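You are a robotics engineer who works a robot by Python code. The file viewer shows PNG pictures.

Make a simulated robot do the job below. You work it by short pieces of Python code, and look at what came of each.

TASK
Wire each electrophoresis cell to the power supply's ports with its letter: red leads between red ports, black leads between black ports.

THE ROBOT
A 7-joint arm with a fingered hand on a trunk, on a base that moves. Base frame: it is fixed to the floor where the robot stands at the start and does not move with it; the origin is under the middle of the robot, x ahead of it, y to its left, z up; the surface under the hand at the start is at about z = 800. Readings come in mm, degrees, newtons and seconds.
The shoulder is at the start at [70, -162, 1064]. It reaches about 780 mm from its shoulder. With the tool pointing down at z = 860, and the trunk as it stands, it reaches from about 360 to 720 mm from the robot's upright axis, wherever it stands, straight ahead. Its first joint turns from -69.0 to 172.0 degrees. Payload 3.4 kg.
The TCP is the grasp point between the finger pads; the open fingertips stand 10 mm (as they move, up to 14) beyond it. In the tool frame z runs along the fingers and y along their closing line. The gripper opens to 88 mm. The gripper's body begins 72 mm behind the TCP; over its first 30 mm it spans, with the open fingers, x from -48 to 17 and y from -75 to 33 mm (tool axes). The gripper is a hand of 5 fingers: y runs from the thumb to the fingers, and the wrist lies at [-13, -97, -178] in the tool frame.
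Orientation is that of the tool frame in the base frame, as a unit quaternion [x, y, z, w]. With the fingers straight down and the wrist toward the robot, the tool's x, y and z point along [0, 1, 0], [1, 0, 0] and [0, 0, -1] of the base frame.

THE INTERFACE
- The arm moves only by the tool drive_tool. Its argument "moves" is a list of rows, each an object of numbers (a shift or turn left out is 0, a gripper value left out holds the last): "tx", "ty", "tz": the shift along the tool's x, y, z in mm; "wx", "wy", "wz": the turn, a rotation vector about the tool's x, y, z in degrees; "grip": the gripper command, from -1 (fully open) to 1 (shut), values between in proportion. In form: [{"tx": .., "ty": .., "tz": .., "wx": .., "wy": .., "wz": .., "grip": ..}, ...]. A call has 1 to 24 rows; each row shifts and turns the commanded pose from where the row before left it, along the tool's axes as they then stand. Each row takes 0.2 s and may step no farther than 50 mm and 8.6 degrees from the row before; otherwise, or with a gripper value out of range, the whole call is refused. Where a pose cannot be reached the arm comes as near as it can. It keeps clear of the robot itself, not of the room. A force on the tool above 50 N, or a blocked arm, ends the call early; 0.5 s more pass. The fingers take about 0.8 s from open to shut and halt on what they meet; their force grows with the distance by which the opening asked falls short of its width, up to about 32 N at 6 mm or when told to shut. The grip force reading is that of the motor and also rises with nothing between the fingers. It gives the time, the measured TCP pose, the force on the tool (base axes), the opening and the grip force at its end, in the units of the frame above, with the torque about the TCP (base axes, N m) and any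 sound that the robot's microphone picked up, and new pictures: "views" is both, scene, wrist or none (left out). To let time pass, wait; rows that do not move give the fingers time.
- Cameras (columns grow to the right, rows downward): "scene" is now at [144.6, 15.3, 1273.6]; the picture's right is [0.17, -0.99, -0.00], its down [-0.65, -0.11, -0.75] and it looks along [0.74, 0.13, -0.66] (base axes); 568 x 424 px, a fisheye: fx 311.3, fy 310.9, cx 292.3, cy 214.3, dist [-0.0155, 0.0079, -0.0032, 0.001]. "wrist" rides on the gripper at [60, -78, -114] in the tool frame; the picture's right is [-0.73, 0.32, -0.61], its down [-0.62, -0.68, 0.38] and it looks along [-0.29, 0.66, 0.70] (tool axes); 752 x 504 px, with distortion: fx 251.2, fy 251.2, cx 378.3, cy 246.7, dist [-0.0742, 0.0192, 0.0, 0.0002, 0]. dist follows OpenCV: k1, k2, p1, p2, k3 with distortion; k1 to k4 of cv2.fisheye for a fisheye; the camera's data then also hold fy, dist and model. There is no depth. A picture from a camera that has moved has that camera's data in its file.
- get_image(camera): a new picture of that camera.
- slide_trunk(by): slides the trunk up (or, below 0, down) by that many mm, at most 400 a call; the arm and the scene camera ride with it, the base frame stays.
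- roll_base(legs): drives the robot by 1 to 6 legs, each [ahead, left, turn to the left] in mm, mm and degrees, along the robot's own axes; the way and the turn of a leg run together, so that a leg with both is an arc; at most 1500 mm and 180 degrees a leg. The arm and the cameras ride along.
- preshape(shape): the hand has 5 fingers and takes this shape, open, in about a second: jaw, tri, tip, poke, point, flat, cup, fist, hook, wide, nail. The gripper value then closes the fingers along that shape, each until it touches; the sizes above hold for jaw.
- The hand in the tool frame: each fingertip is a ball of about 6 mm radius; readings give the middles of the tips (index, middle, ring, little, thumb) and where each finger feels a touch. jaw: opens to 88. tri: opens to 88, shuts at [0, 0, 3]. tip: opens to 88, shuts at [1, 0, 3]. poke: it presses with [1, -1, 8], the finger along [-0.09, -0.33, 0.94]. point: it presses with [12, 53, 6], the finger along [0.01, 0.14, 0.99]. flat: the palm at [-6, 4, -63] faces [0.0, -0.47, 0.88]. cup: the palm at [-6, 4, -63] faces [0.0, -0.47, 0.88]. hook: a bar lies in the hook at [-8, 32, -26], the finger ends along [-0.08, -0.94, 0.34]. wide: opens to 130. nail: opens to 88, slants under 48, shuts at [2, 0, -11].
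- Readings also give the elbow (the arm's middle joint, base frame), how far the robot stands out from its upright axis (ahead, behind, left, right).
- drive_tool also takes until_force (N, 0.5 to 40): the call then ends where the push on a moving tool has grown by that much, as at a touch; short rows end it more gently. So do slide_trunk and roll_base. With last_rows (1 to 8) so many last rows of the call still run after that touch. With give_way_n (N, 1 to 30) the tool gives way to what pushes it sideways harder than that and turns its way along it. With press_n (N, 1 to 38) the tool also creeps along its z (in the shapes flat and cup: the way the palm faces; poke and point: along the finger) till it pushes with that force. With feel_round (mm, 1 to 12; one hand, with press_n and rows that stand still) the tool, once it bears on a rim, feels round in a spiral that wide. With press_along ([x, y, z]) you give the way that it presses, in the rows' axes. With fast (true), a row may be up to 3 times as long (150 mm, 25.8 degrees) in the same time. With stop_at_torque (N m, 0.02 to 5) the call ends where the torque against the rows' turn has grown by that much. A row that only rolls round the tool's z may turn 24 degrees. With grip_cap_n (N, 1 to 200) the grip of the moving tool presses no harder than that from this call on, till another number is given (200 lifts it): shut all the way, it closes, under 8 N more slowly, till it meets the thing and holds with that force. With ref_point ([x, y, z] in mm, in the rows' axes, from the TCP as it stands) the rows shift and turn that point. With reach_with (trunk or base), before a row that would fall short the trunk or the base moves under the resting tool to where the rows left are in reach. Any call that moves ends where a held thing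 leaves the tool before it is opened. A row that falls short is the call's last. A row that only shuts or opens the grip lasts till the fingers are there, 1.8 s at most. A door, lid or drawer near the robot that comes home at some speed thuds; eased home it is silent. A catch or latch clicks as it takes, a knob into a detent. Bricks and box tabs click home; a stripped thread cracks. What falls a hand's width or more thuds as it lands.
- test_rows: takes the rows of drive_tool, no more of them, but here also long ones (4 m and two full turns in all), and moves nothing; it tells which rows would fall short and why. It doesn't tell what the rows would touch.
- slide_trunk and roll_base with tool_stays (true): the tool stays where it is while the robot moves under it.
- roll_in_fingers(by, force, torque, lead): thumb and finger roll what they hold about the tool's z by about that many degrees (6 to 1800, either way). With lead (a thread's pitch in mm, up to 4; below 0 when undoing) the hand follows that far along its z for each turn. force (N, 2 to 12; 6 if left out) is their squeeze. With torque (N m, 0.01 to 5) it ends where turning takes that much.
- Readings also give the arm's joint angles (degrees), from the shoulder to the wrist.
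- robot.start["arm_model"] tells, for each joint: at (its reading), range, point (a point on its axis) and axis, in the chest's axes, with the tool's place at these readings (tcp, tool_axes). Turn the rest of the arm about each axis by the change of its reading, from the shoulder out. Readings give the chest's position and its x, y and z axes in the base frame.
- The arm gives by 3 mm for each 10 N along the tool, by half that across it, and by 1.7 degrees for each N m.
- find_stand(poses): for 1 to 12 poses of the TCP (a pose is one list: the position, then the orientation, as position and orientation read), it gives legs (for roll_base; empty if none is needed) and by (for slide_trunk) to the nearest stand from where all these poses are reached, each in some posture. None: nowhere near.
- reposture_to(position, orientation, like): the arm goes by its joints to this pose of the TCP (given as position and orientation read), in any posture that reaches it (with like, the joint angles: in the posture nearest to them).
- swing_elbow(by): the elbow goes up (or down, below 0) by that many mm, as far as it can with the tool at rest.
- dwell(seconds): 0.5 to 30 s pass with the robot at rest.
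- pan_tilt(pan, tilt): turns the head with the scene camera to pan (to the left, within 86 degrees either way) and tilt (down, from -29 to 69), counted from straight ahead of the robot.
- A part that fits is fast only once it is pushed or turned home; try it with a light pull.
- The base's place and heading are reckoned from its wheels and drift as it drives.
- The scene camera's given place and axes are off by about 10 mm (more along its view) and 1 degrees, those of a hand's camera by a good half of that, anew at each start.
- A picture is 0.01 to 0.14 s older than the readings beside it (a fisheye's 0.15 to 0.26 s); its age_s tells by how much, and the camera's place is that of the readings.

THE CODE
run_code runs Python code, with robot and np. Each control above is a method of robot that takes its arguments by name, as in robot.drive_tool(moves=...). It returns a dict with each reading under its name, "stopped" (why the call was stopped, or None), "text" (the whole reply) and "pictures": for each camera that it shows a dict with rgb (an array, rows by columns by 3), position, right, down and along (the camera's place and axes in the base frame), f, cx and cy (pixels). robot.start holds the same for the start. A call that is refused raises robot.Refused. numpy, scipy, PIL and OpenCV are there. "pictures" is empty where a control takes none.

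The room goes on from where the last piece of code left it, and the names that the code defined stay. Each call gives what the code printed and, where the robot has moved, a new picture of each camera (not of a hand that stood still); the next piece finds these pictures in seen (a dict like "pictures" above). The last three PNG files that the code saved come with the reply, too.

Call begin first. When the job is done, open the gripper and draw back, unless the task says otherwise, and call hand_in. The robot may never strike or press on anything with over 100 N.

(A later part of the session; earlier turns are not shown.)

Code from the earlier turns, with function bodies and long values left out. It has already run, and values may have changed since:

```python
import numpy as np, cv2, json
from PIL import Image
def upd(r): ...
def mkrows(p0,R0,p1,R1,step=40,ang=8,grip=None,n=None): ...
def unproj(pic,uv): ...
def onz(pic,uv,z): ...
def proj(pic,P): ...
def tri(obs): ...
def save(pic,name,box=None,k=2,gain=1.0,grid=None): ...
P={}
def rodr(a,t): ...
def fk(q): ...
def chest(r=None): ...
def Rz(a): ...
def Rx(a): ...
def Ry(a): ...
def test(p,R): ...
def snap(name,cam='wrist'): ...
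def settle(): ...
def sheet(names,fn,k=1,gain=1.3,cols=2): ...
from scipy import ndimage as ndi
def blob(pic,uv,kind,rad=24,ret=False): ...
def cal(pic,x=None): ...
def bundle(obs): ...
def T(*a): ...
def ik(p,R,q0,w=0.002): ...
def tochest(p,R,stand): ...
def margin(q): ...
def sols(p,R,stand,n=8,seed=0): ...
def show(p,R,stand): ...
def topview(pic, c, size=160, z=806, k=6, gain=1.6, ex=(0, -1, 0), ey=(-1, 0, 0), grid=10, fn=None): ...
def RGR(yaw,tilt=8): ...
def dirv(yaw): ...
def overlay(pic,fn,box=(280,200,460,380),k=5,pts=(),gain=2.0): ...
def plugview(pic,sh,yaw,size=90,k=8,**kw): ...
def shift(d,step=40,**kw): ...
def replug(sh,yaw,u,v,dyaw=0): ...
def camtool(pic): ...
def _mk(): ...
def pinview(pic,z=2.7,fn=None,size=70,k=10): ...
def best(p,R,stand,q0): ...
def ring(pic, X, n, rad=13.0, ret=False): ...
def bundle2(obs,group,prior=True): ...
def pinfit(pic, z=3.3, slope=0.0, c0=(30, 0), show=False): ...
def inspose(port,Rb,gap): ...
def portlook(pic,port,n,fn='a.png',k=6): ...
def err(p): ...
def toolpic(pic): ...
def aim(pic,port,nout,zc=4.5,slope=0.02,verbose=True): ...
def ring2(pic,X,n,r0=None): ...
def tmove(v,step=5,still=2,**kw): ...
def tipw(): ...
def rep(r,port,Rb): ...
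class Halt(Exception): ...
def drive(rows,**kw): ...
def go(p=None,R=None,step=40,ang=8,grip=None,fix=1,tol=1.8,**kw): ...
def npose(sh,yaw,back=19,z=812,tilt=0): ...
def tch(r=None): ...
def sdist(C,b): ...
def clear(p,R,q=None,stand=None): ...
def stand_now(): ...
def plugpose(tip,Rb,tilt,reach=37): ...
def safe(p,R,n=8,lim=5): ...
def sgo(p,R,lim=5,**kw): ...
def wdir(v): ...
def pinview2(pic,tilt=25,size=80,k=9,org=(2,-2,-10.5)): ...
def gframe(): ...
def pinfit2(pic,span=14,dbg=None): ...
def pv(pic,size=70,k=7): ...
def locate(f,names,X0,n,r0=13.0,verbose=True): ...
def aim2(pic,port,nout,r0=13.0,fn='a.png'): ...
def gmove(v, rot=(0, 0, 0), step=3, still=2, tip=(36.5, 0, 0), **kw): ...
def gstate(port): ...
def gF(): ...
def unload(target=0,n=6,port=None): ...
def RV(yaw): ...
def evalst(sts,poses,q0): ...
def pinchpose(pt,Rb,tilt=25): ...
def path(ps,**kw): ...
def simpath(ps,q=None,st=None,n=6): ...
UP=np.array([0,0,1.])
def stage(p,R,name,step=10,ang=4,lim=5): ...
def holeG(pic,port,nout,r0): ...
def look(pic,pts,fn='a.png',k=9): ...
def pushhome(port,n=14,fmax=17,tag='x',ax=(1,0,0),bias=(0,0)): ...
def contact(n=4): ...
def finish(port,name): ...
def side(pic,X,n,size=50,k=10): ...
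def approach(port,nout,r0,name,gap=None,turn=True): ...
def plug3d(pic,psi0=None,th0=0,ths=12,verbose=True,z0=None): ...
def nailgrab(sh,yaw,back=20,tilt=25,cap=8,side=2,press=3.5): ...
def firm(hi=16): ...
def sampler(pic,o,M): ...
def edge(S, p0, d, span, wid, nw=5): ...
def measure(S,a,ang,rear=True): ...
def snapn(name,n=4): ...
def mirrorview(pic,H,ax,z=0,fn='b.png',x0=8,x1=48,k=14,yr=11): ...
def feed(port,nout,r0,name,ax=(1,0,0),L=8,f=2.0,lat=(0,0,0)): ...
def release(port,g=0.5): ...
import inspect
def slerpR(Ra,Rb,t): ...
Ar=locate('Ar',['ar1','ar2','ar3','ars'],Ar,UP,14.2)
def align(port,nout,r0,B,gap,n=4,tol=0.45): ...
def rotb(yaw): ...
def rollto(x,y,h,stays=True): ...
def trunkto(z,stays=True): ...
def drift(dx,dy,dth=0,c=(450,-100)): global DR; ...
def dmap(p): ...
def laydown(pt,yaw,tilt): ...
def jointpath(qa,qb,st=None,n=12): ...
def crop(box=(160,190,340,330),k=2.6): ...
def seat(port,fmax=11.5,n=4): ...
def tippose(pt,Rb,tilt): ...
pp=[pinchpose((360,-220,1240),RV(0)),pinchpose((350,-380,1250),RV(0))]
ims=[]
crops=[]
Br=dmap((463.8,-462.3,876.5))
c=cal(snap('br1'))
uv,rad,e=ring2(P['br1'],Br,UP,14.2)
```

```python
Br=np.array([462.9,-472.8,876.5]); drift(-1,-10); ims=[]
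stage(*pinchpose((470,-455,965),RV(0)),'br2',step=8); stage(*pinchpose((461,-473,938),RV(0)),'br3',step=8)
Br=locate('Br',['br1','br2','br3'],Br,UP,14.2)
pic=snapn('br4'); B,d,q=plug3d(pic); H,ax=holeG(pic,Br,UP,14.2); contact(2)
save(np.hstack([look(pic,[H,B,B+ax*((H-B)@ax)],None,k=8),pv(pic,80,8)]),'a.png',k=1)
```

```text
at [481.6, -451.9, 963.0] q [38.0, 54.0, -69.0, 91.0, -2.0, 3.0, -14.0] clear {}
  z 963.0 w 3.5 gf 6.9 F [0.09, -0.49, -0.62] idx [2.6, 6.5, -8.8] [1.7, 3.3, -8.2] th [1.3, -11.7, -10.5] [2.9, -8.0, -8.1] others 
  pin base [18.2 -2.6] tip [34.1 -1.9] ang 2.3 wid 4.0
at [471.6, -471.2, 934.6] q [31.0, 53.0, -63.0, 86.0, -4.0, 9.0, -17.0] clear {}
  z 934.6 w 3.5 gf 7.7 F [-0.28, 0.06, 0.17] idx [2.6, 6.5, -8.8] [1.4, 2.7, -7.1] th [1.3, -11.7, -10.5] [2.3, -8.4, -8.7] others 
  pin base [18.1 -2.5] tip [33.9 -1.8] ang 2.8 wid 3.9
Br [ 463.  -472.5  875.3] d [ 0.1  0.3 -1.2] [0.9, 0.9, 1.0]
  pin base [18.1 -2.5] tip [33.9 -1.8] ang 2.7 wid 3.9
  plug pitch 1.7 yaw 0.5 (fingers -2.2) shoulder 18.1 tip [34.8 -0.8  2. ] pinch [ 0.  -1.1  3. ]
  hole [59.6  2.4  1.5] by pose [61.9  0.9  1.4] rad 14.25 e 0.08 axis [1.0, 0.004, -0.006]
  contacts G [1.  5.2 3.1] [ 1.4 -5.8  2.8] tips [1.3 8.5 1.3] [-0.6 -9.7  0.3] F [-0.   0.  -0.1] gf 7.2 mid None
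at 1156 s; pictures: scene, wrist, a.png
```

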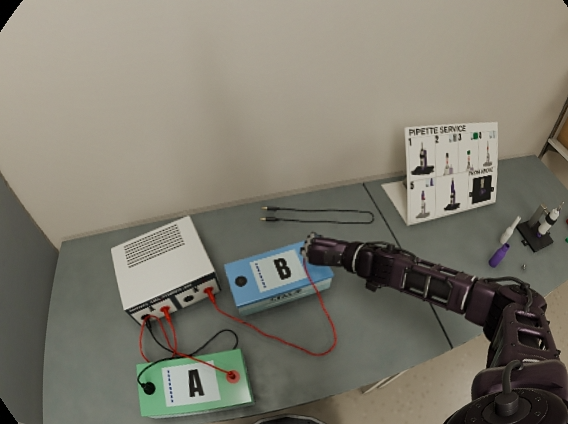

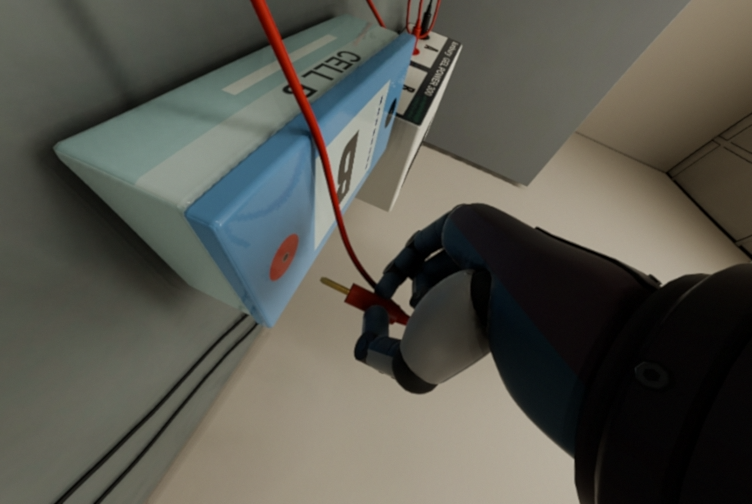

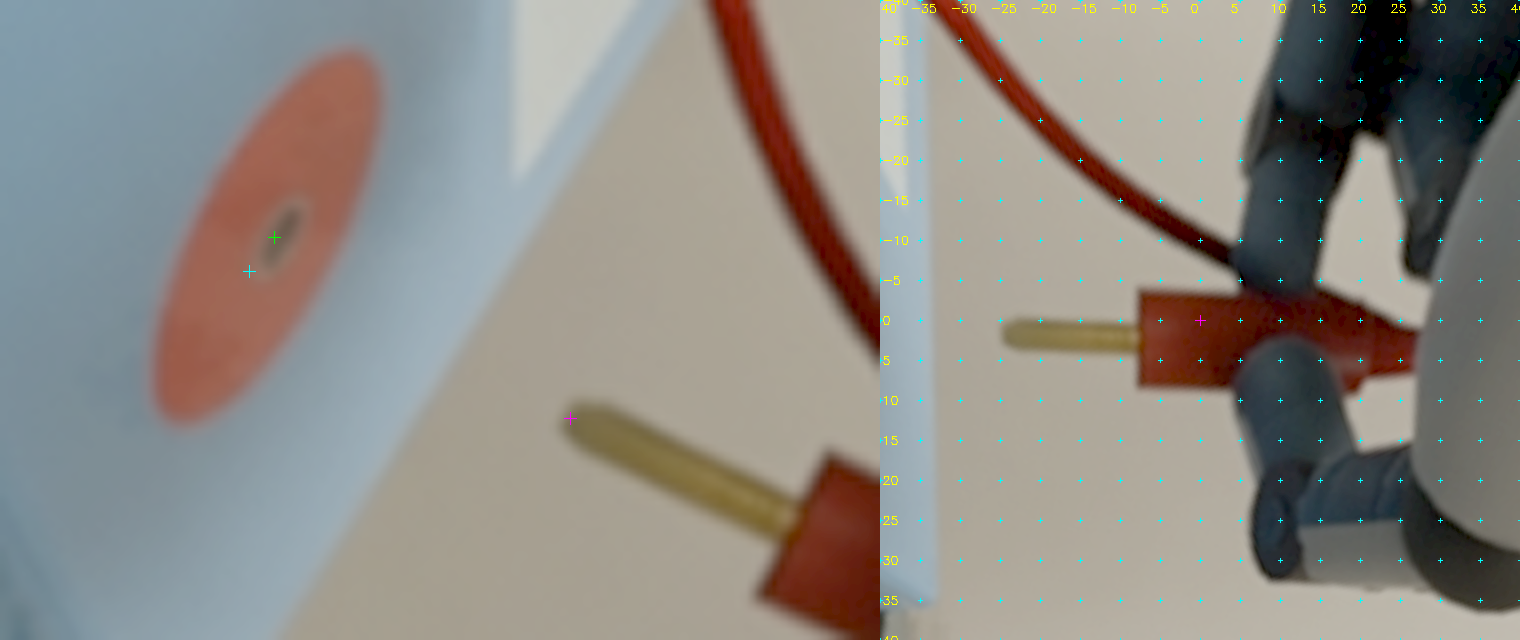

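```python
B=np.array([35.1,-0.8,1.5])
gmove(H-B-7*ax,step=2.5)
pic=snapn('br5',8); B2,d,q=plug3d(pic); H,ax=holeG(pic,Br,UP,14.2)
save(np.hstack([look(pic,[H,B,B+ax*((H-B)@ax)],None,k=8),pv(pic,80,8)]),'a.png',k=1)
mirrorview(pic,H,ax,z=H[2],x0=16,x1=46,k=20,yr=9)
```

```text
pin base [18.1 -2.6] tip [31.4 -1.7] ang 4.1 wid 3.8
  plug pitch -9.6 yaw 6.9 (fingers -2.2) shoulder 18.5 tip [34.4  3.3  9.5] pinch [ 0.  -0.9  3.6]
  hole [45.4  0.1  1.5] by pose [45.8 -1.7  2.4] rad 16.05 e 0.07 axis [1.0, 0.004, -0.006]
at 1158 s; pictures: scene, wrist, a.png, b.png
```

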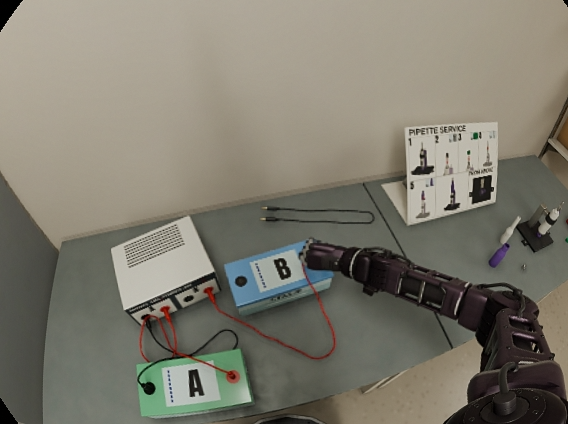

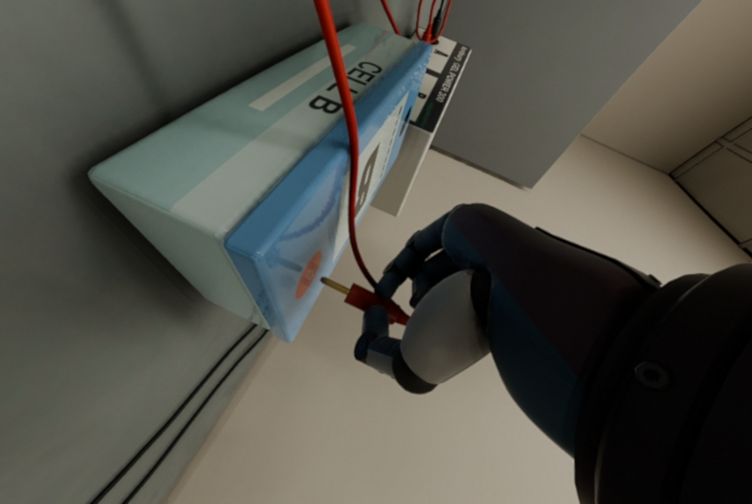

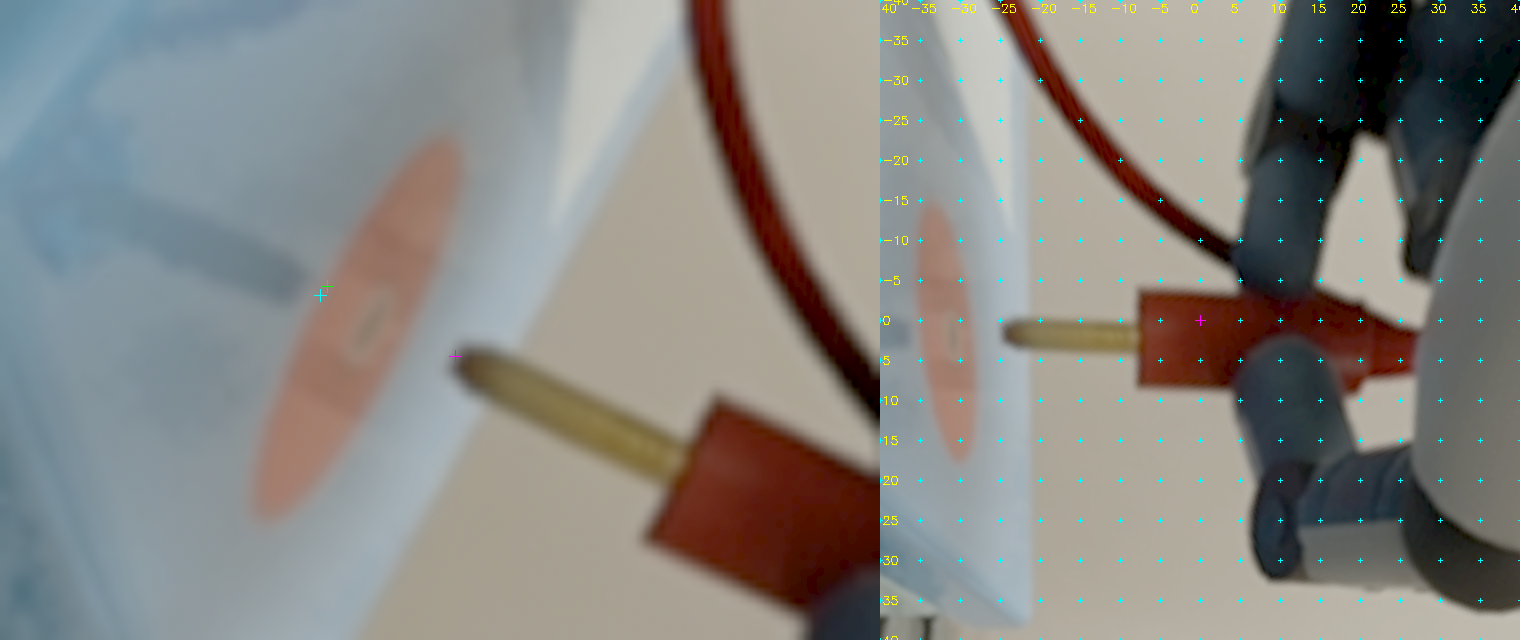

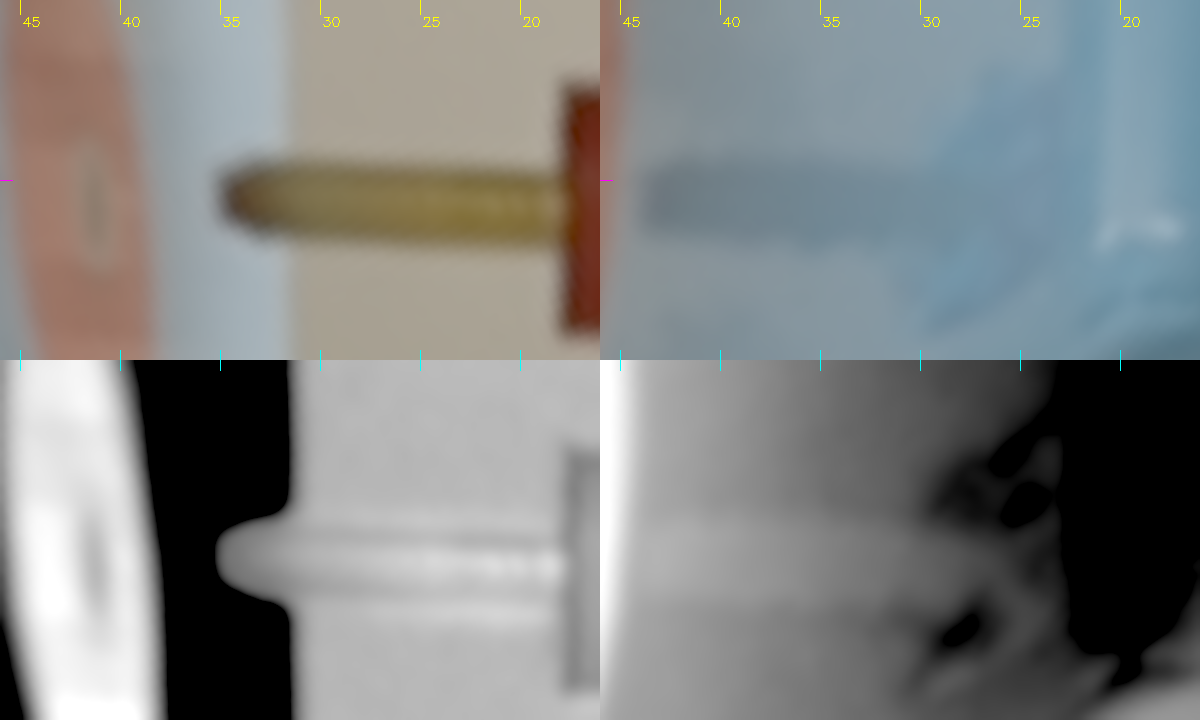

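```python
src=inspect.getsource(ring2).replace("im=pic['rgb'].astype(np.float32)[...,1]","im=pic['rgb'].astype(np.float32)@np.array(CH,np.float32)").replace("(5,3,2,2)","(7,4,3,2,2)")
CH=[-1,0,1]; exec(src)
Br[2]=877.5
H,ax=holeG(pic,Br,UP,14.2)
save(np.hstack([look(pic,[H,B,B+ax*((H-B)@ax)],None,k=8),pv(pic,80,8)]),'a.png',k=1)
mirrorview(pic,H,ax,z=H[2],x0=16,x1=46,k=20,yr=9)
for n in ['br1','br2','br3']: print(ring2(P[n],Br,UP,14.2)[1:])
print(locate('Br',['br1','br2','br3'],Br,UP,14.2))
```

```text
hole [41.9 -1.1  2.5] by pose [43.6 -1.7  2.4] rad 14.35 e 0.09 axis [1.0, 0.004, -0.006]
(np.float64(14.182668560420787), np.float64(0.09402838942885576))
(np.float64(14.63198024544139), np.float64(0.09962870800660126))
(np.float64(14.55731079056003), np.float64(0.10066274700714768))
Br [ 463.  -472.5  875.3] d [ 0.  -0.  -2.2] [0.9, 0.9, 1.0]
[ 463.  -472.5  875.3]
at 1158 s; pictures: a.png, b.png
```

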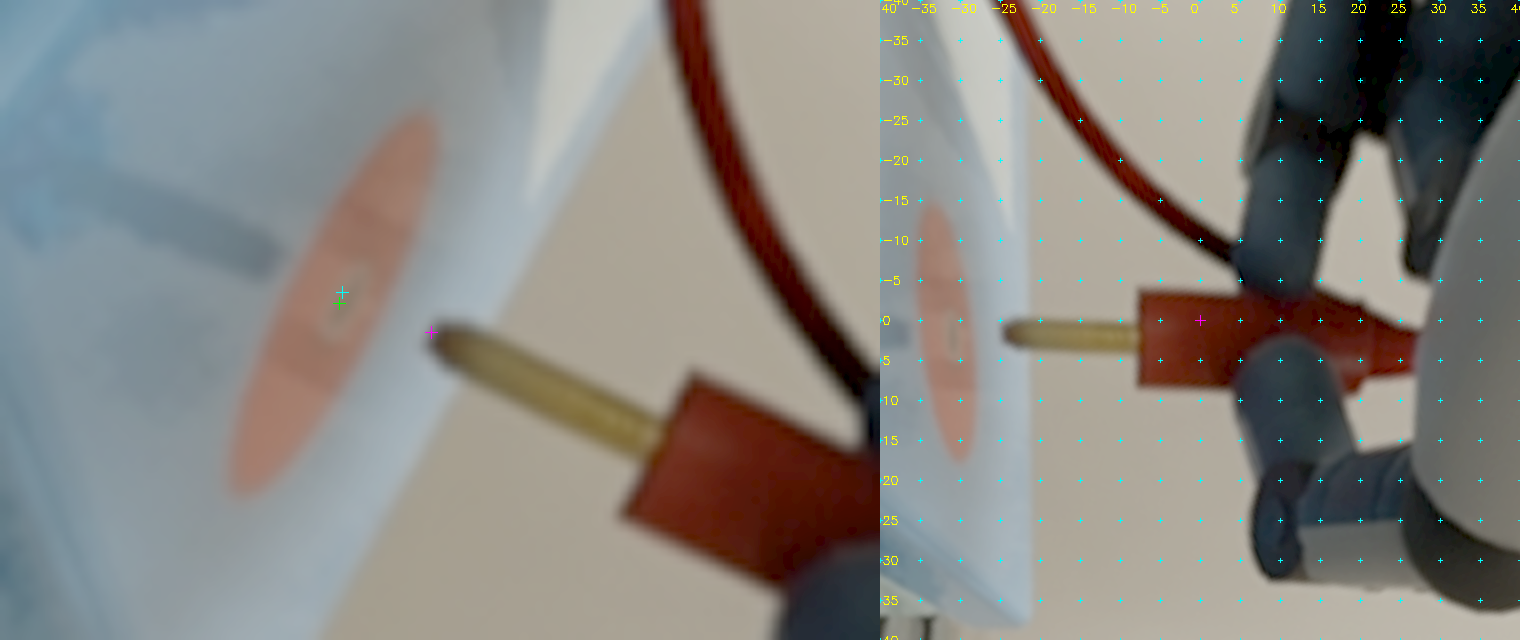

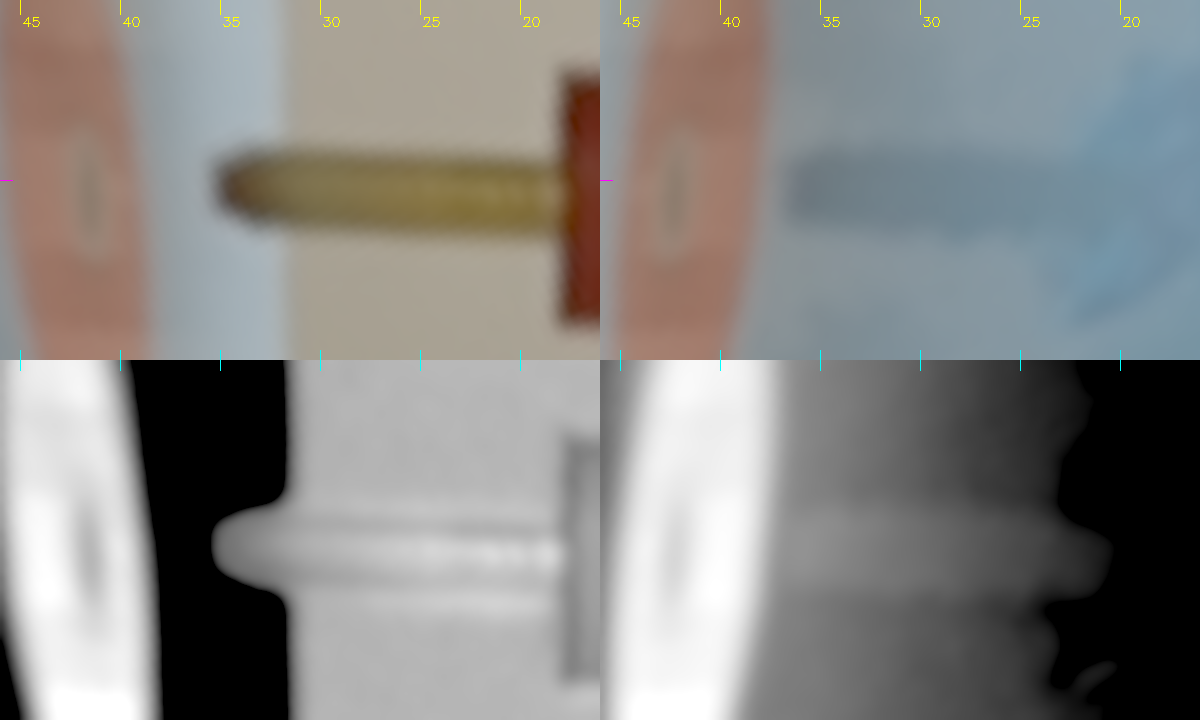

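```python
B=np.array([35.75,0.7,4.4])
H,ax=align(Br,UP,14.2,B,7.5,tol=0.6)
pic=snapn('br6',8); H,ax=holeG(pic,Br,UP,14.2); contact(2)
mirrorview(pic,H,ax,z=H[2],x0=16,x1=46,k=20,yr=9)
```

```text
hole [41.9 -1.   2.5] by pose [43.6 -1.7  2.4] rad 14.35 e 0.08 axis [1.0, 0.004, -0.006]
  hole [42.8  0.9  5.3] by pose [44.4  0.1  5.3] rad 14.47 e 0.10 axis [1.0, 0.004, -0.006]
  hole [43.6  0.8  4. ] by pose [44.2  0.3  4.1] rad 14.45 e 0.09 axis [1.0, 0.002, -0.006]
  off [ 7.8  0.1 -0.4]
  hole [43.6  0.8  4. ] by pose [44.2  0.3  4.1] rad 14.45 e 0.09 axis [1.0, 0.002, -0.006]
  contacts G [1.3 5.2 2.8] [ 1.  -6.   2.6] tips [1.3 8.5 1.3] [-0.6 -9.7  0.3] F [0.  0.1 0.1] gf 6.3 mid None
at 1161 s; pictures: scene, wrist, b.png
```

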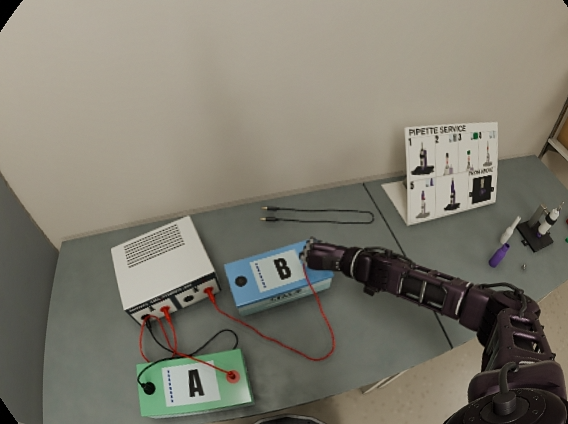

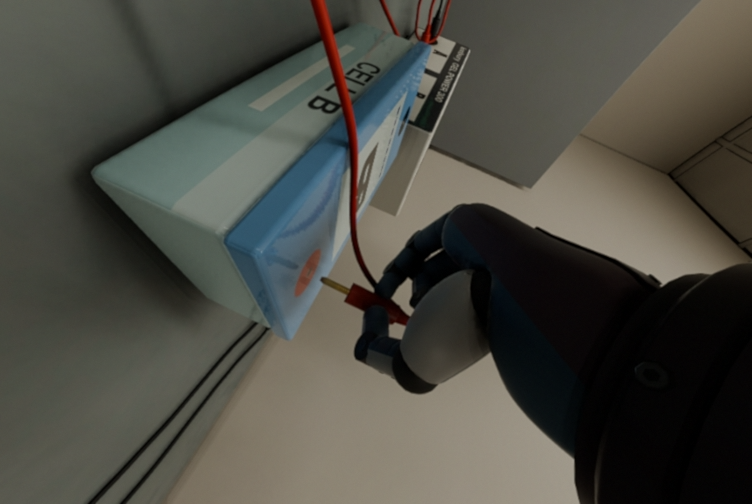

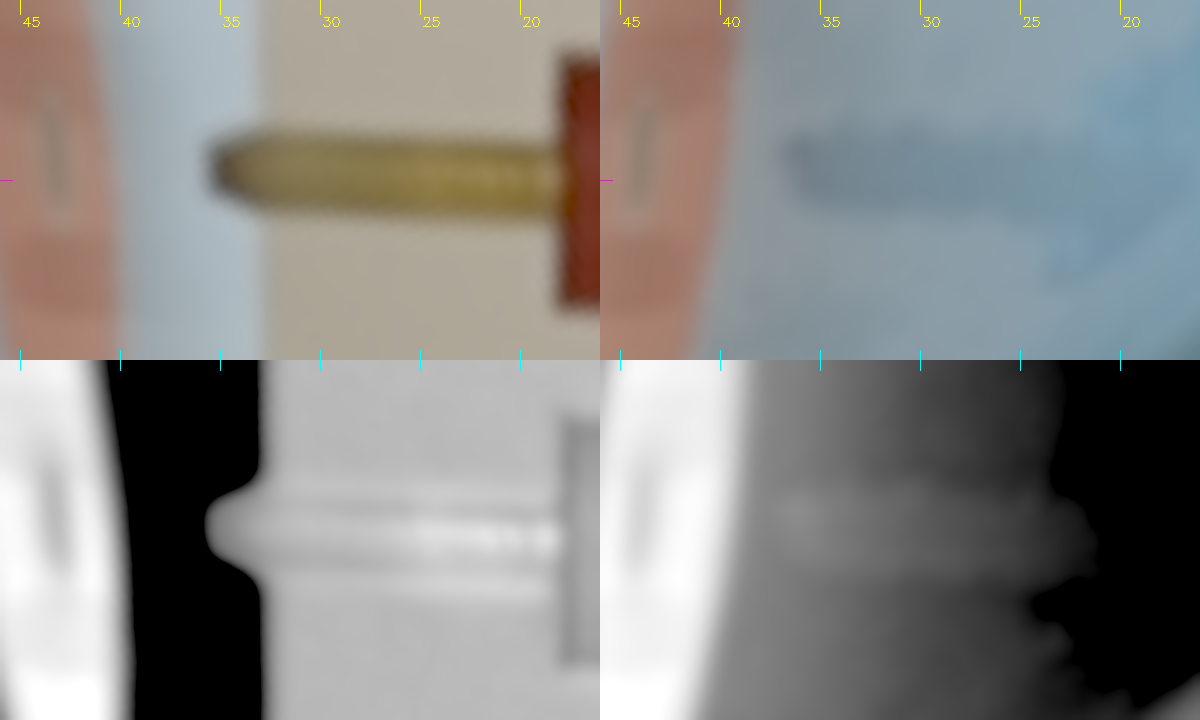

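```python
def tipprof(pic,H,ax,z,yc,slope=0,xs=np.arange(24,44,0.1),w=(1,1,1)):
    o,M=gframe(); c=cal(toolpic(pic)); im=pic.get('rgbf',pic['rgb'].astype(np.float32))@np.array(w,np.float32); out=[]
    for mir in (0,1):
        def line(dy):
            W=np.stack([xs,yc+dy+slope*(xs-35),np.full_like(xs,z)],-1)
            if mir: W=W-2*((W-H)@ax)[:,None]*ax
            uv=proj(c,o+W@M.T); return ndi.map_coordinates(im,[uv[:,1],uv[:,0]],order=3)
        cen=np.mean([line(d) for d in (-.5,0,.5)],0); fl=np.mean([line(d) for d in (-3.4,-3,3,3.4)],0); out.append(1-cen/fl)
    return xs,out
def plotprof(items,fn='a.png'):
    im=np.full((150*len(items),1000,3),255,np.uint8)
    for i,(nm,xs,out) in enumerate(items):
        for x in range(int(xs[0]),int(xs[-1])+1): X=int((x-xs[0])*50); cv2.line(im,(X,150*i),(X,150*i+149),(225,225,225),1); cv2.putText(im,str(x),(X+2,150*i+145),0,0.4,(0,0,0),1)
        for p,col in zip(out,((255,0,0),(0,0,255))):
            m=np.percentile(p[xs<38],92); pts=np.c_[(xs-xs[0])*50,150*i+110-90*p/m].astype(np.int32); cv2.polylines(im,[pts],False,col,1,cv2.LINE_AA)
        cv2.putText(im,nm,(800,150*i+20),0,0.6,(0,0,0),1)
    Image.fromarray(im).save(fn)
items=[]
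CH=[0,1,0]; Hh,axx=holeG(P['ar5'],Ar,UP,14.2); items.append(('ar5',*tipprof(P['ar5'],Hh,axx,4.0,0.85)))
CH=[-1,0,1]; Hh2,axx=holeG(P['ar5'],Ar,UP,14.2); CH=[-1,1,0]; Hh2,axx=holeG(P['ar5'],Ar,UP,14.2)
CH=[-1,0,1]
for n in ['br5','br6']:
    Hh,axx=holeG(P[n],Br,UP,14.2); items.append((n,*tipprof(P[n],Hh,axx,4.0,0.5,0.04)))
for k,dv in enumerate(([1.5,0,0],[1.0,0,0])):
    gmove(dv,still=3); pic=snapn('br7%d'%k,8); Hh,axx=holeG(pic,Br,UP,14.2); items.append(('br7%d'%k,*tipprof(pic,Hh,axx,4.0,0.5,0.04)))
plotprof(items)
```

```text
hole [45.7 -0.9  3.9] by pose [48.1 -1.4  3.5] rad 14.07 e 0.09 axis [1.0, -0.003, -0.002]
  hole [45.7 -0.9  3.9] by pose [48.1 -1.4  3.5] rad 14.14 e 0.10 axis [1.0, -0.003, -0.002]
  hole [45.7 -0.9  3.9] by pose [48.1 -1.4  3.5] rad 14.13 e 0.09 axis [1.0, -0.003, -0.002]
  hole [41.9 -1.1  2.5] by pose [43.6 -1.7  2.4] rad 14.35 e 0.09 axis [1.0, 0.004, -0.006]
  hole [43.6  0.8  4. ] by pose [44.2  0.3  4.1] rad 14.45 e 0.09 axis [1.0, 0.002, -0.006]
  hole [41.8  0.4  4.3] by pose [42.3 -0.   4.5] rad 14.44 e 0.01 axis [1.0, 0.004, -0.004]
  hole [41.3  0.3  3.3] by pose [43.1 -0.5  3.2] rad 14.39 e 0.09 axis [1.0, 0.005, -0.006]
at 1163 s; pictures: scene, wrist, a.png
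```

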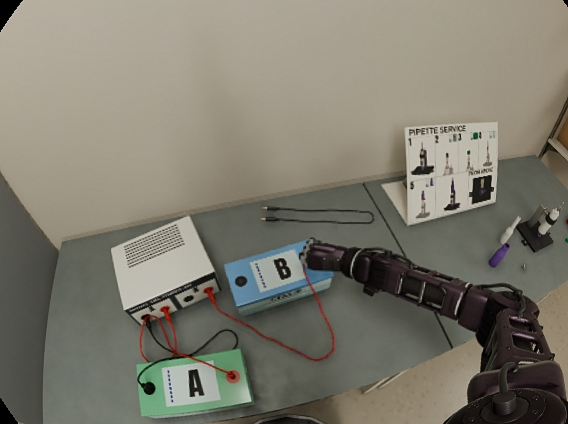

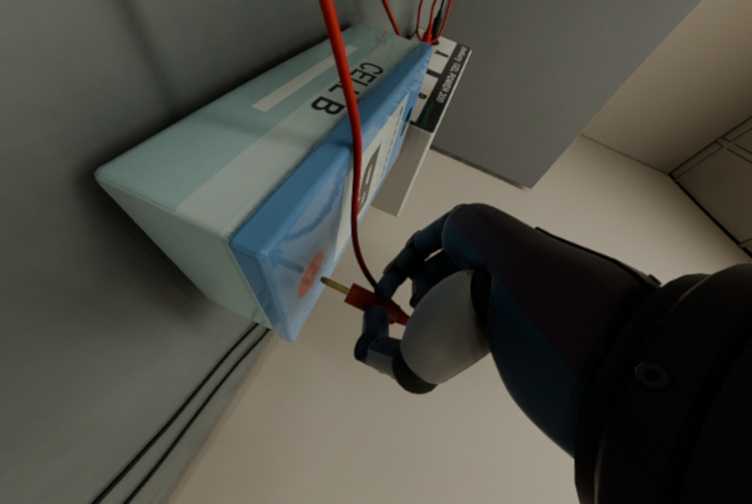

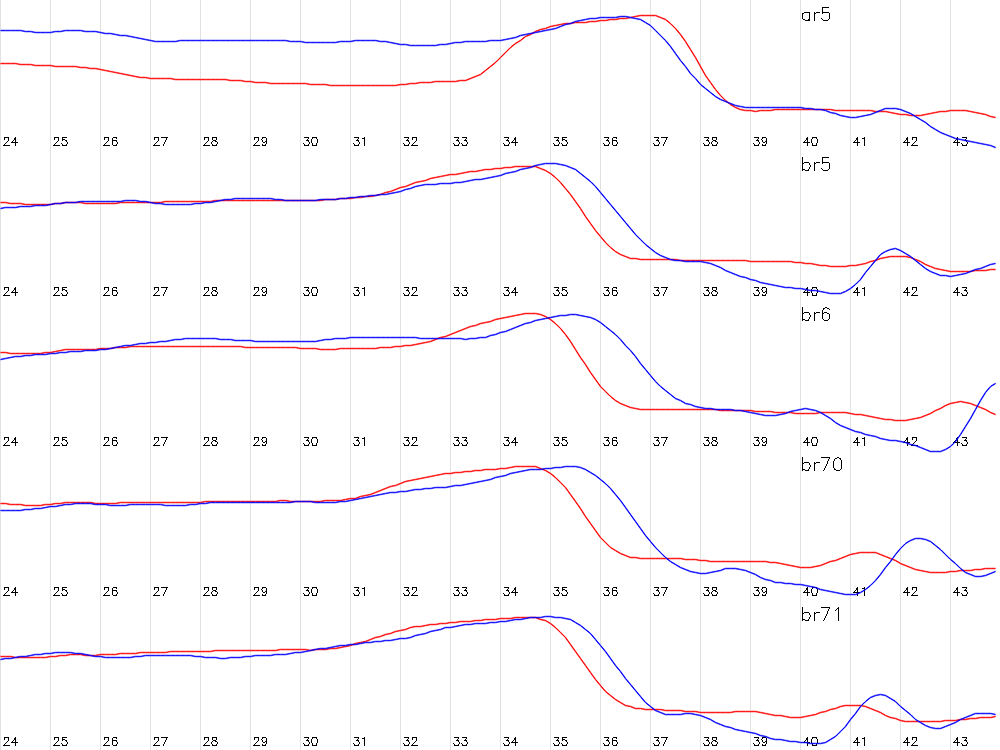

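```python
B=np.array([36.05,1.35,5.5])
H,ax=align(Br,UP,14.2,B,2.3,n=5,tol=0.55)
pic=snapn('al',2); H,ax=holeG(pic,Br,UP,14.2); off=H-B; print(off)
if np.abs(off[1:]).max()<0.8: H=feed(Br,UP,14.2,'br8',ax,L=off[0]+4.5,lat=(0,0.6*off[1],0.6*off[2]))
```

```text
hole [41.3  0.2  3.3] by pose [43.1 -0.5  3.2] rad 14.35 e 0.10 axis [1.0, 0.005, -0.006]
  hole [38.8  1.6  6.3] by pose [39.3  1.2  6.4] rad 14.57 e 0.08 axis [1.0, 0.005, -0.006]
  hole [37.6  0.8  4.8] by pose [39.5 -0.3  5. ] rad 14.45 e 0.09 axis [1.0, 0.005, -0.006]
  hole [38.2  1.8  6.1] by pose [38.6  2.5  5.6] rad 14.55 e 0.10 axis [1.0, 0.005, -0.006]
  hole [38.6  1.6  4.9] by pose [39.7  1.   5. ] rad 14.45 e 0.10 axis [1.0, 0.004, -0.006]
  off [ 2.5  0.3 -0.6]
  hole [38.1  1.3  5.1] by pose [39.2  0.7  5.2] rad 14.51 e 0.09 axis [1.0, 0.004, -0.006]
[ 2.  -0.  -0.4]
  depth(pose) 3.7 F(along,across,down) [-1.1 -0.  -0.1] gf 7.2 w 3.1 [[0.8, 2.9, -7.8], [1.3, -8.1, -6.3]] []
  hole [31.9  0.5  4.9] by pose [32.8  0.6  4.7] rad 14.66 e 0.10 axis [1.0, 0.004, -0.006]
at 1171 s; pictures: scene, wrist, a.png
```

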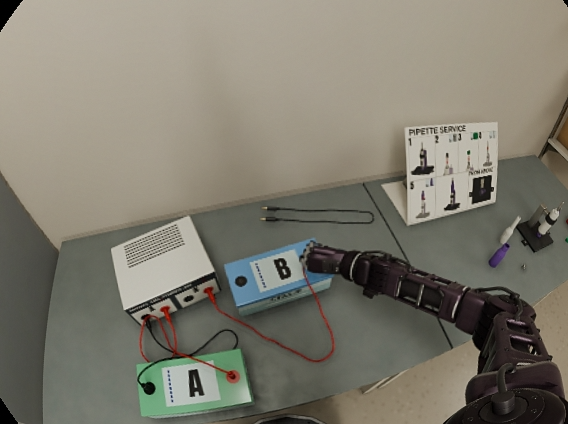

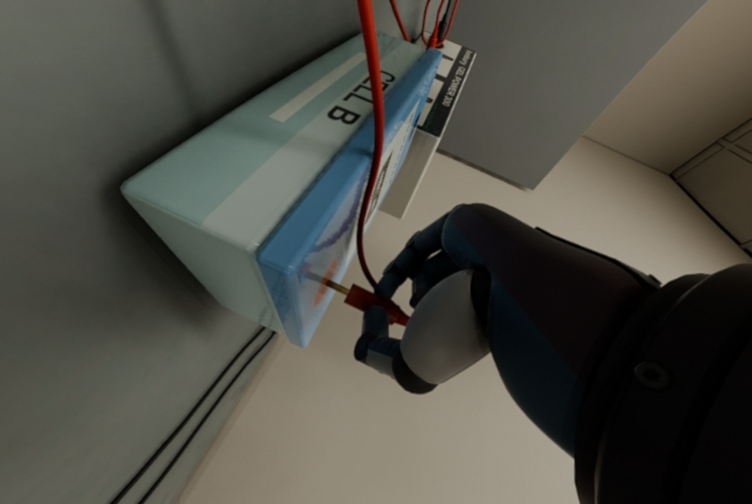

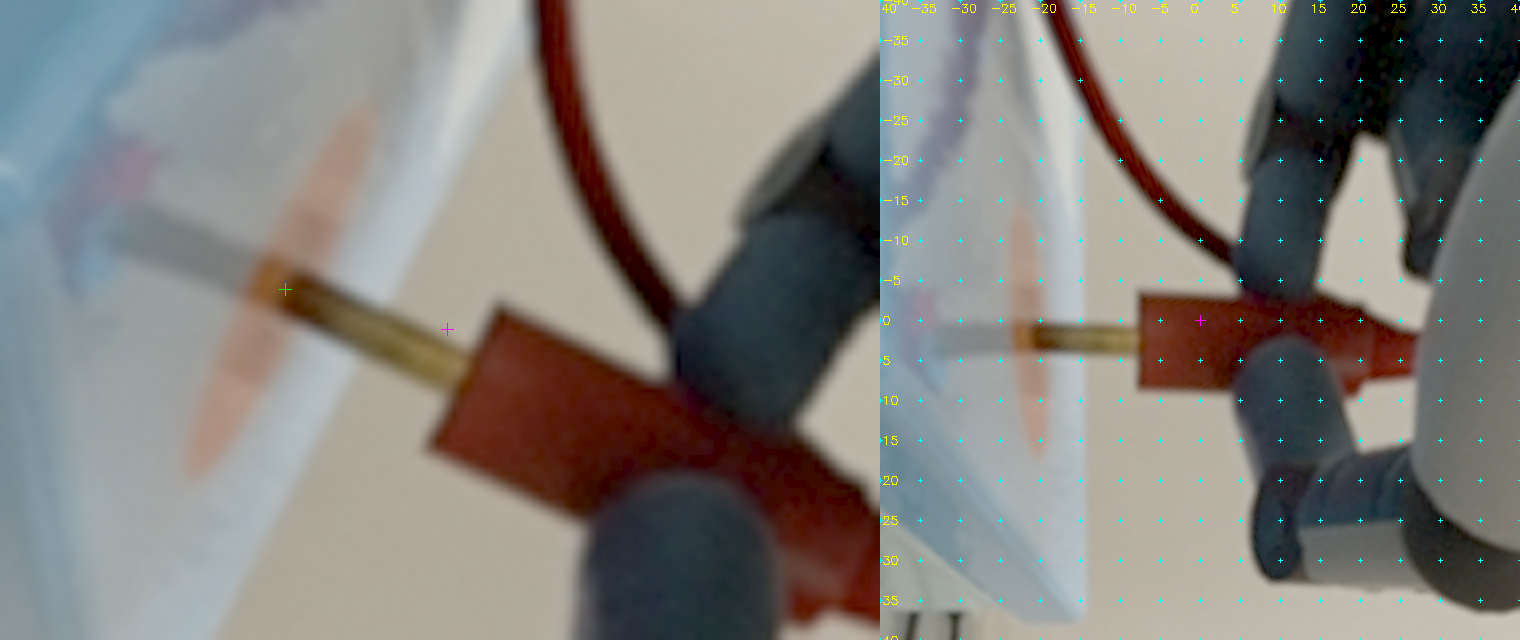

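```python
r=upd(robot.drive_tool(moves=[dict(zip(('tx','ty','tz'),(gframe()[1]@np.array([0.7,0.1,0])).tolist()))]*4+[{},{},{}],views='none')); print(r['stopped']); gstate(Br)
pic=snapn('br9',2); H,ax=holeG(pic,Br,UP,14.2); save(pv(pic,80,8),'a.png',k=1)
```

```text
None
  depth(pose) 4.4 F(along,across,down) [-2.8  0.5 -0. ] gf 13.2 w 2.1 [[2.7, 3.5, -6.2], [-0.4, -8.0, -7.4]] []
  hole [29.8  1.1  4.9] by pose [32.1 -1.2  5.8] rad 14.79 e 0.11 axis [1.0, 0.003, -0.006]
at 1172 s; pictures: scene, wrist, a.png
```

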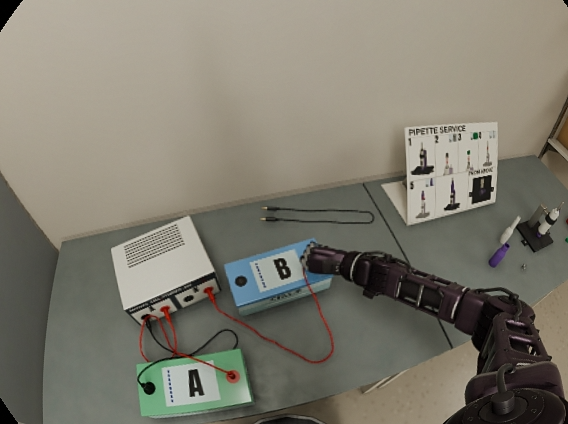

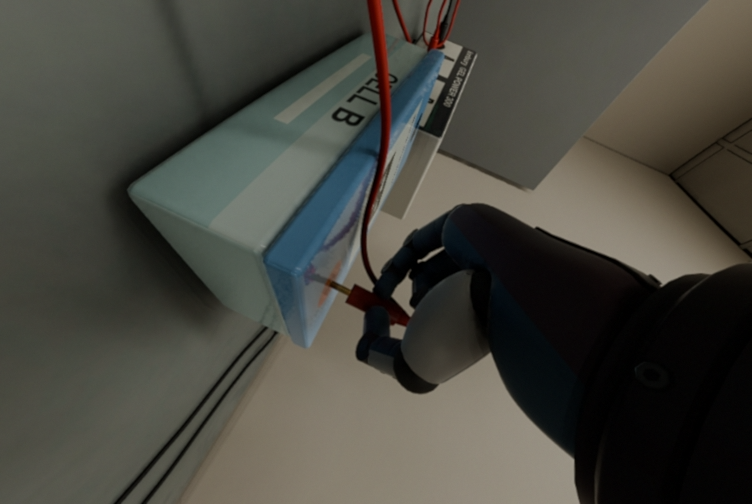

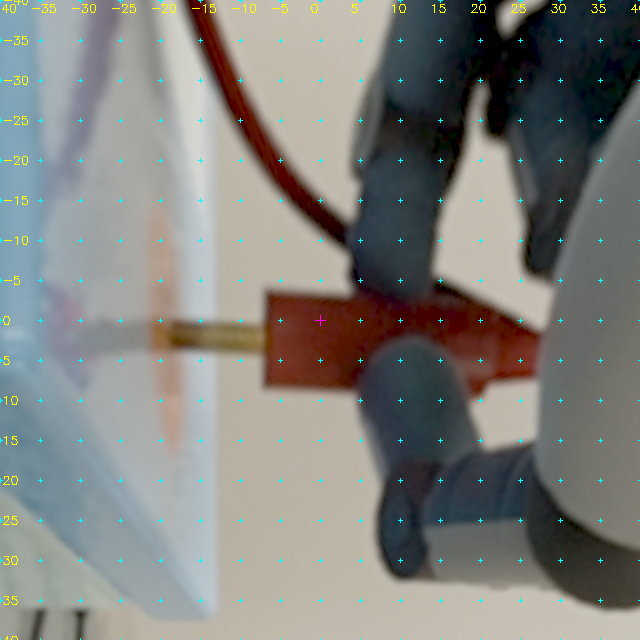

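```python
r=drive([{'grip':1},{}],grip_cap_n=5); r=drive([{'grip':0.6},{},{}]); tch()
pic=snapn('br10',2); H,ax=holeG(pic,Br,UP,14.2); a1=pv(pic,80,8)
gmove([-2.5,H[1],H[2]-1.0],step=1.2,still=3)
pic=snapn('br11',2); H,ax=holeG(pic,Br,UP,14.2); tch()
save(np.hstack([a1,pv(pic,80,8)]),'a.png',k=1)
```

```text
z 905.0 w 19.3 gf 0.0 F [-0.37, 0.02, 0.46] idx [1.6, 16.3, -10.0] None th [1.6, -16.4, -11.8] None others 
  hole [29.   1.6  5.5] by pose [30.1  1.   5.6] rad 15.02 e 0.11 axis [1.0, 0.0, -0.006]
  hole [31.5 -1.8  0.6] by pose [32.5 -1.6  0.4] rad 14.52 e 0.10 axis [1.0, 0.0, -0.006]
  z 907.4 w 18.7 gf 0.0 F [-0.33, -0.2, 0.26] idx [2.1, 15.1, -9.4] None th [1.3, -16.6, -11.8] None others
at 1177 s; pictures: scene, wrist, a.png
```

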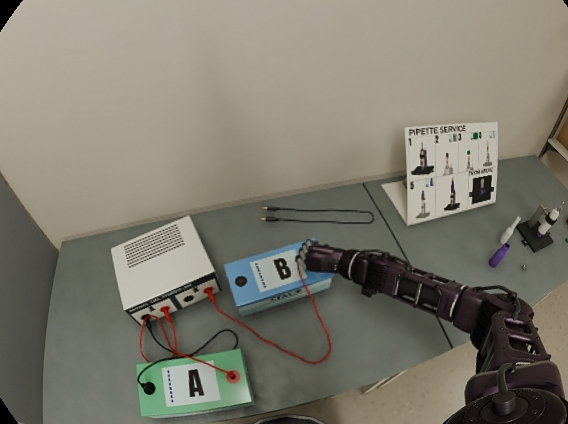

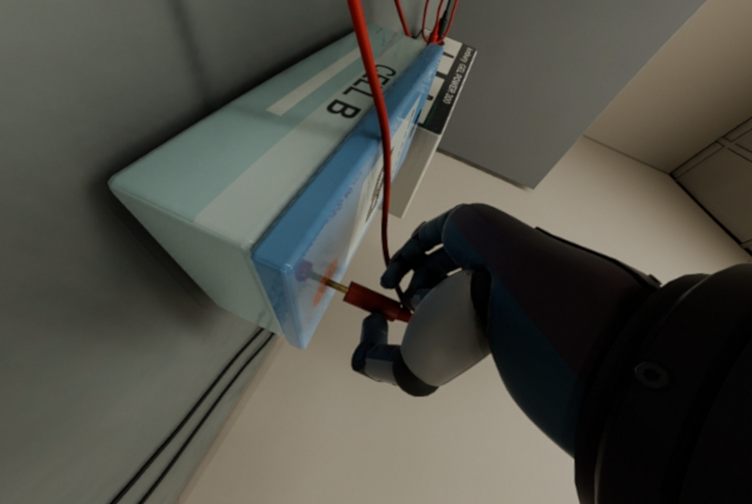

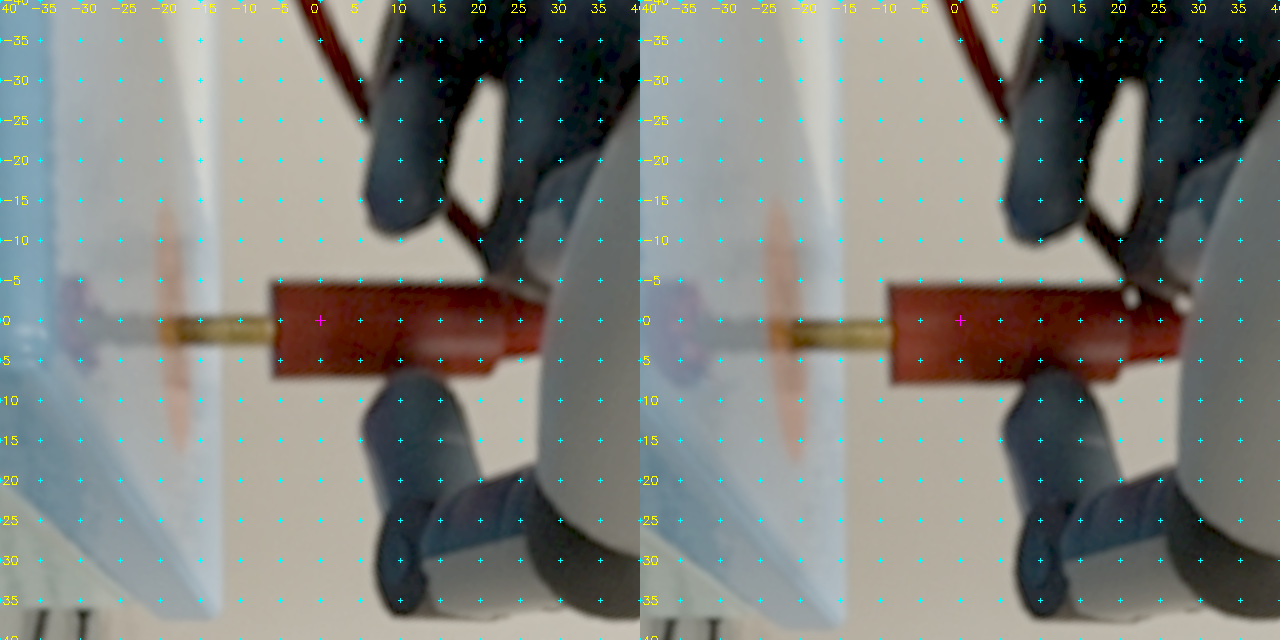

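```python
gmove([-0.5,-1.2,0],step=1.2,still=3)
pic=snapn('br11',2); H,ax=holeG(pic,Br,UP,14.2)
r=drive([{'grip':1},{},{},{},{}],grip_cap_n=6); tch(); c=contact()
pic=snapn('br12'); H,ax=holeG(pic,Br,UP,14.2); save(pv(pic,80,8),'a.png',k=1)
```

```text
hole [32.4  0.9  1.4] by pose [33.6  1.9  0.7] rad 14.74 e 0.09 axis [1.0, 0.0, -0.006]
  z 908.7 w 6.9 gf 5.6 F [-0.03, 0.09, 0.22] idx [2.9, 7.2, -10.5] [3.0, 4.0, -9.9] th [2.4, -13.0, -11.5] [1.9, -8.1, -11.7] others 
  contacts G [1.3 6.3 0.2] [-0.  -5.7 -0.4] tips [ 0.8  9.2 -0.4] [ -0.1 -11.   -1.1] F [-0.7 -0.2 -0.3] gf 5.9 mid None
  hole [32.6  0.9  1.5] by pose [33.8  1.9  0.8] rad 14.73 e 0.10 axis [1.0, 0.0, -0.006]
at 1182 s; pictures: scene, wrist, a.png
```

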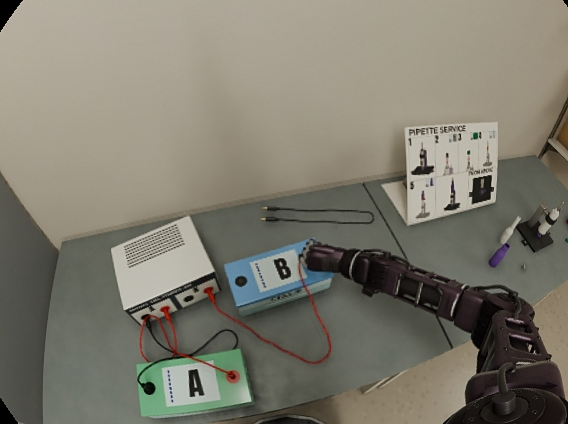

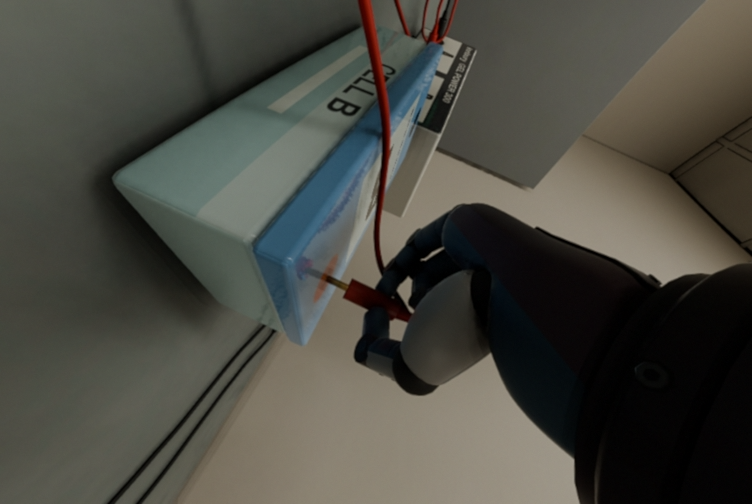

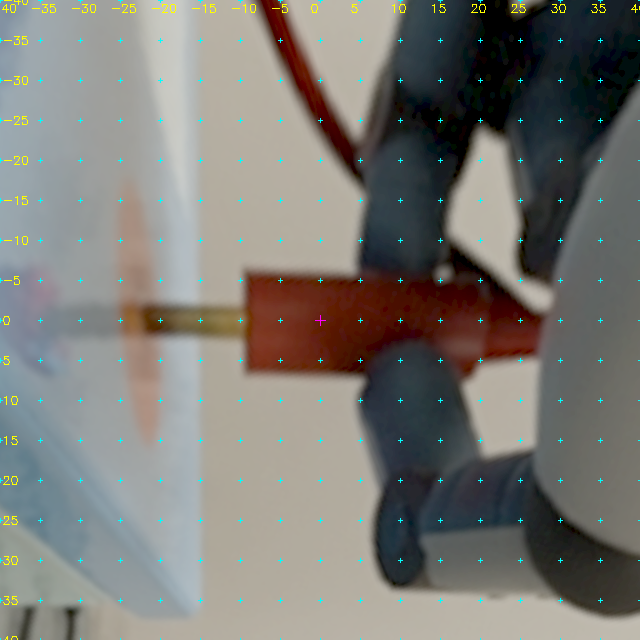

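```python
gmove([0.3,0.6,0.6],step=0.8,still=2)
r=drive([{'grip':1},{},{},{}],grip_cap_n=20); tch()
ok=pushhome(Br,n=12,tag='brp',ax=ax,fmax=15); print(ok); contact(2)
if ok: seat(Br); save(pv(snapn('br13'),60,8),'b.png',k=1)
```

```text
z 907.8 w 5.1 gf 19.6 F [-0.16, -0.16, 0.76] idx [2.9, 7.2, -10.5] [3.0, 4.0, -8.3] th [1.3, -10.9, -12.2] [1.7, -8.3, -11.1] others 
  depth(pose) 3.9 F(along,across,down) [-4.1  0.3 -0.3] gf 19.3 w 4.8 [[3.6, 4.1, -10.2], [1.4, -6.9, -10.3]] []
  depth(pose) 4.3 F(along,across,down) [-6.1  0.8  0.2] gf 19.7 w 4.7 [[3.3, 5.1, -9.8], [0.7, -6.3, -11.2]] []
  depth(pose) 5.4 F(along,across,down) [-8.8  1.1  0.5] gf 20.2 w 4.7 [[2.5, 4.4, -10.6], [1.1, -6.8, -11.1]] []
  depth(pose) 6.4 F(along,across,down) [-10.2   0.7   0.1] gf 20.4 w 4.7 [[3.3, 4.4, -10.0], [0.2, -6.2, -11.8]] []
  depth(pose) 8.2 F(along,across,down) [-13.3   2.1   0.4] gf 20.1 w 4.7 [[2.1, 3.8, -9.0], [-0.6, -6.8, -10.9]] []
  depth(pose) 8.6 F(along,across,down) [-14.8   2.1   0.9] gf 19.6 w 4.8 [[1.3, 4.4, -10.4], [-1.0, -6.8, -10.0]] []
  depth(pose) 10.7 F(along,across,down) [-17.3   0.2   0.1] gf 19.6 w 4.8 [[2.3, 3.7, -8.7], [-2.5, -7.3, -11.4]] []
force limit
False
  contacts G [0.3 6.2 0.2] [-3.2 -5.1  1.1] tips [ 0.8  9.2 -0.4] [-6.5 -8.1 -0.3] F [-17.3   0.3  -0.5] gf 19.7 mid None
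at 1192 s; pictures: scene, wrist, a.png
```

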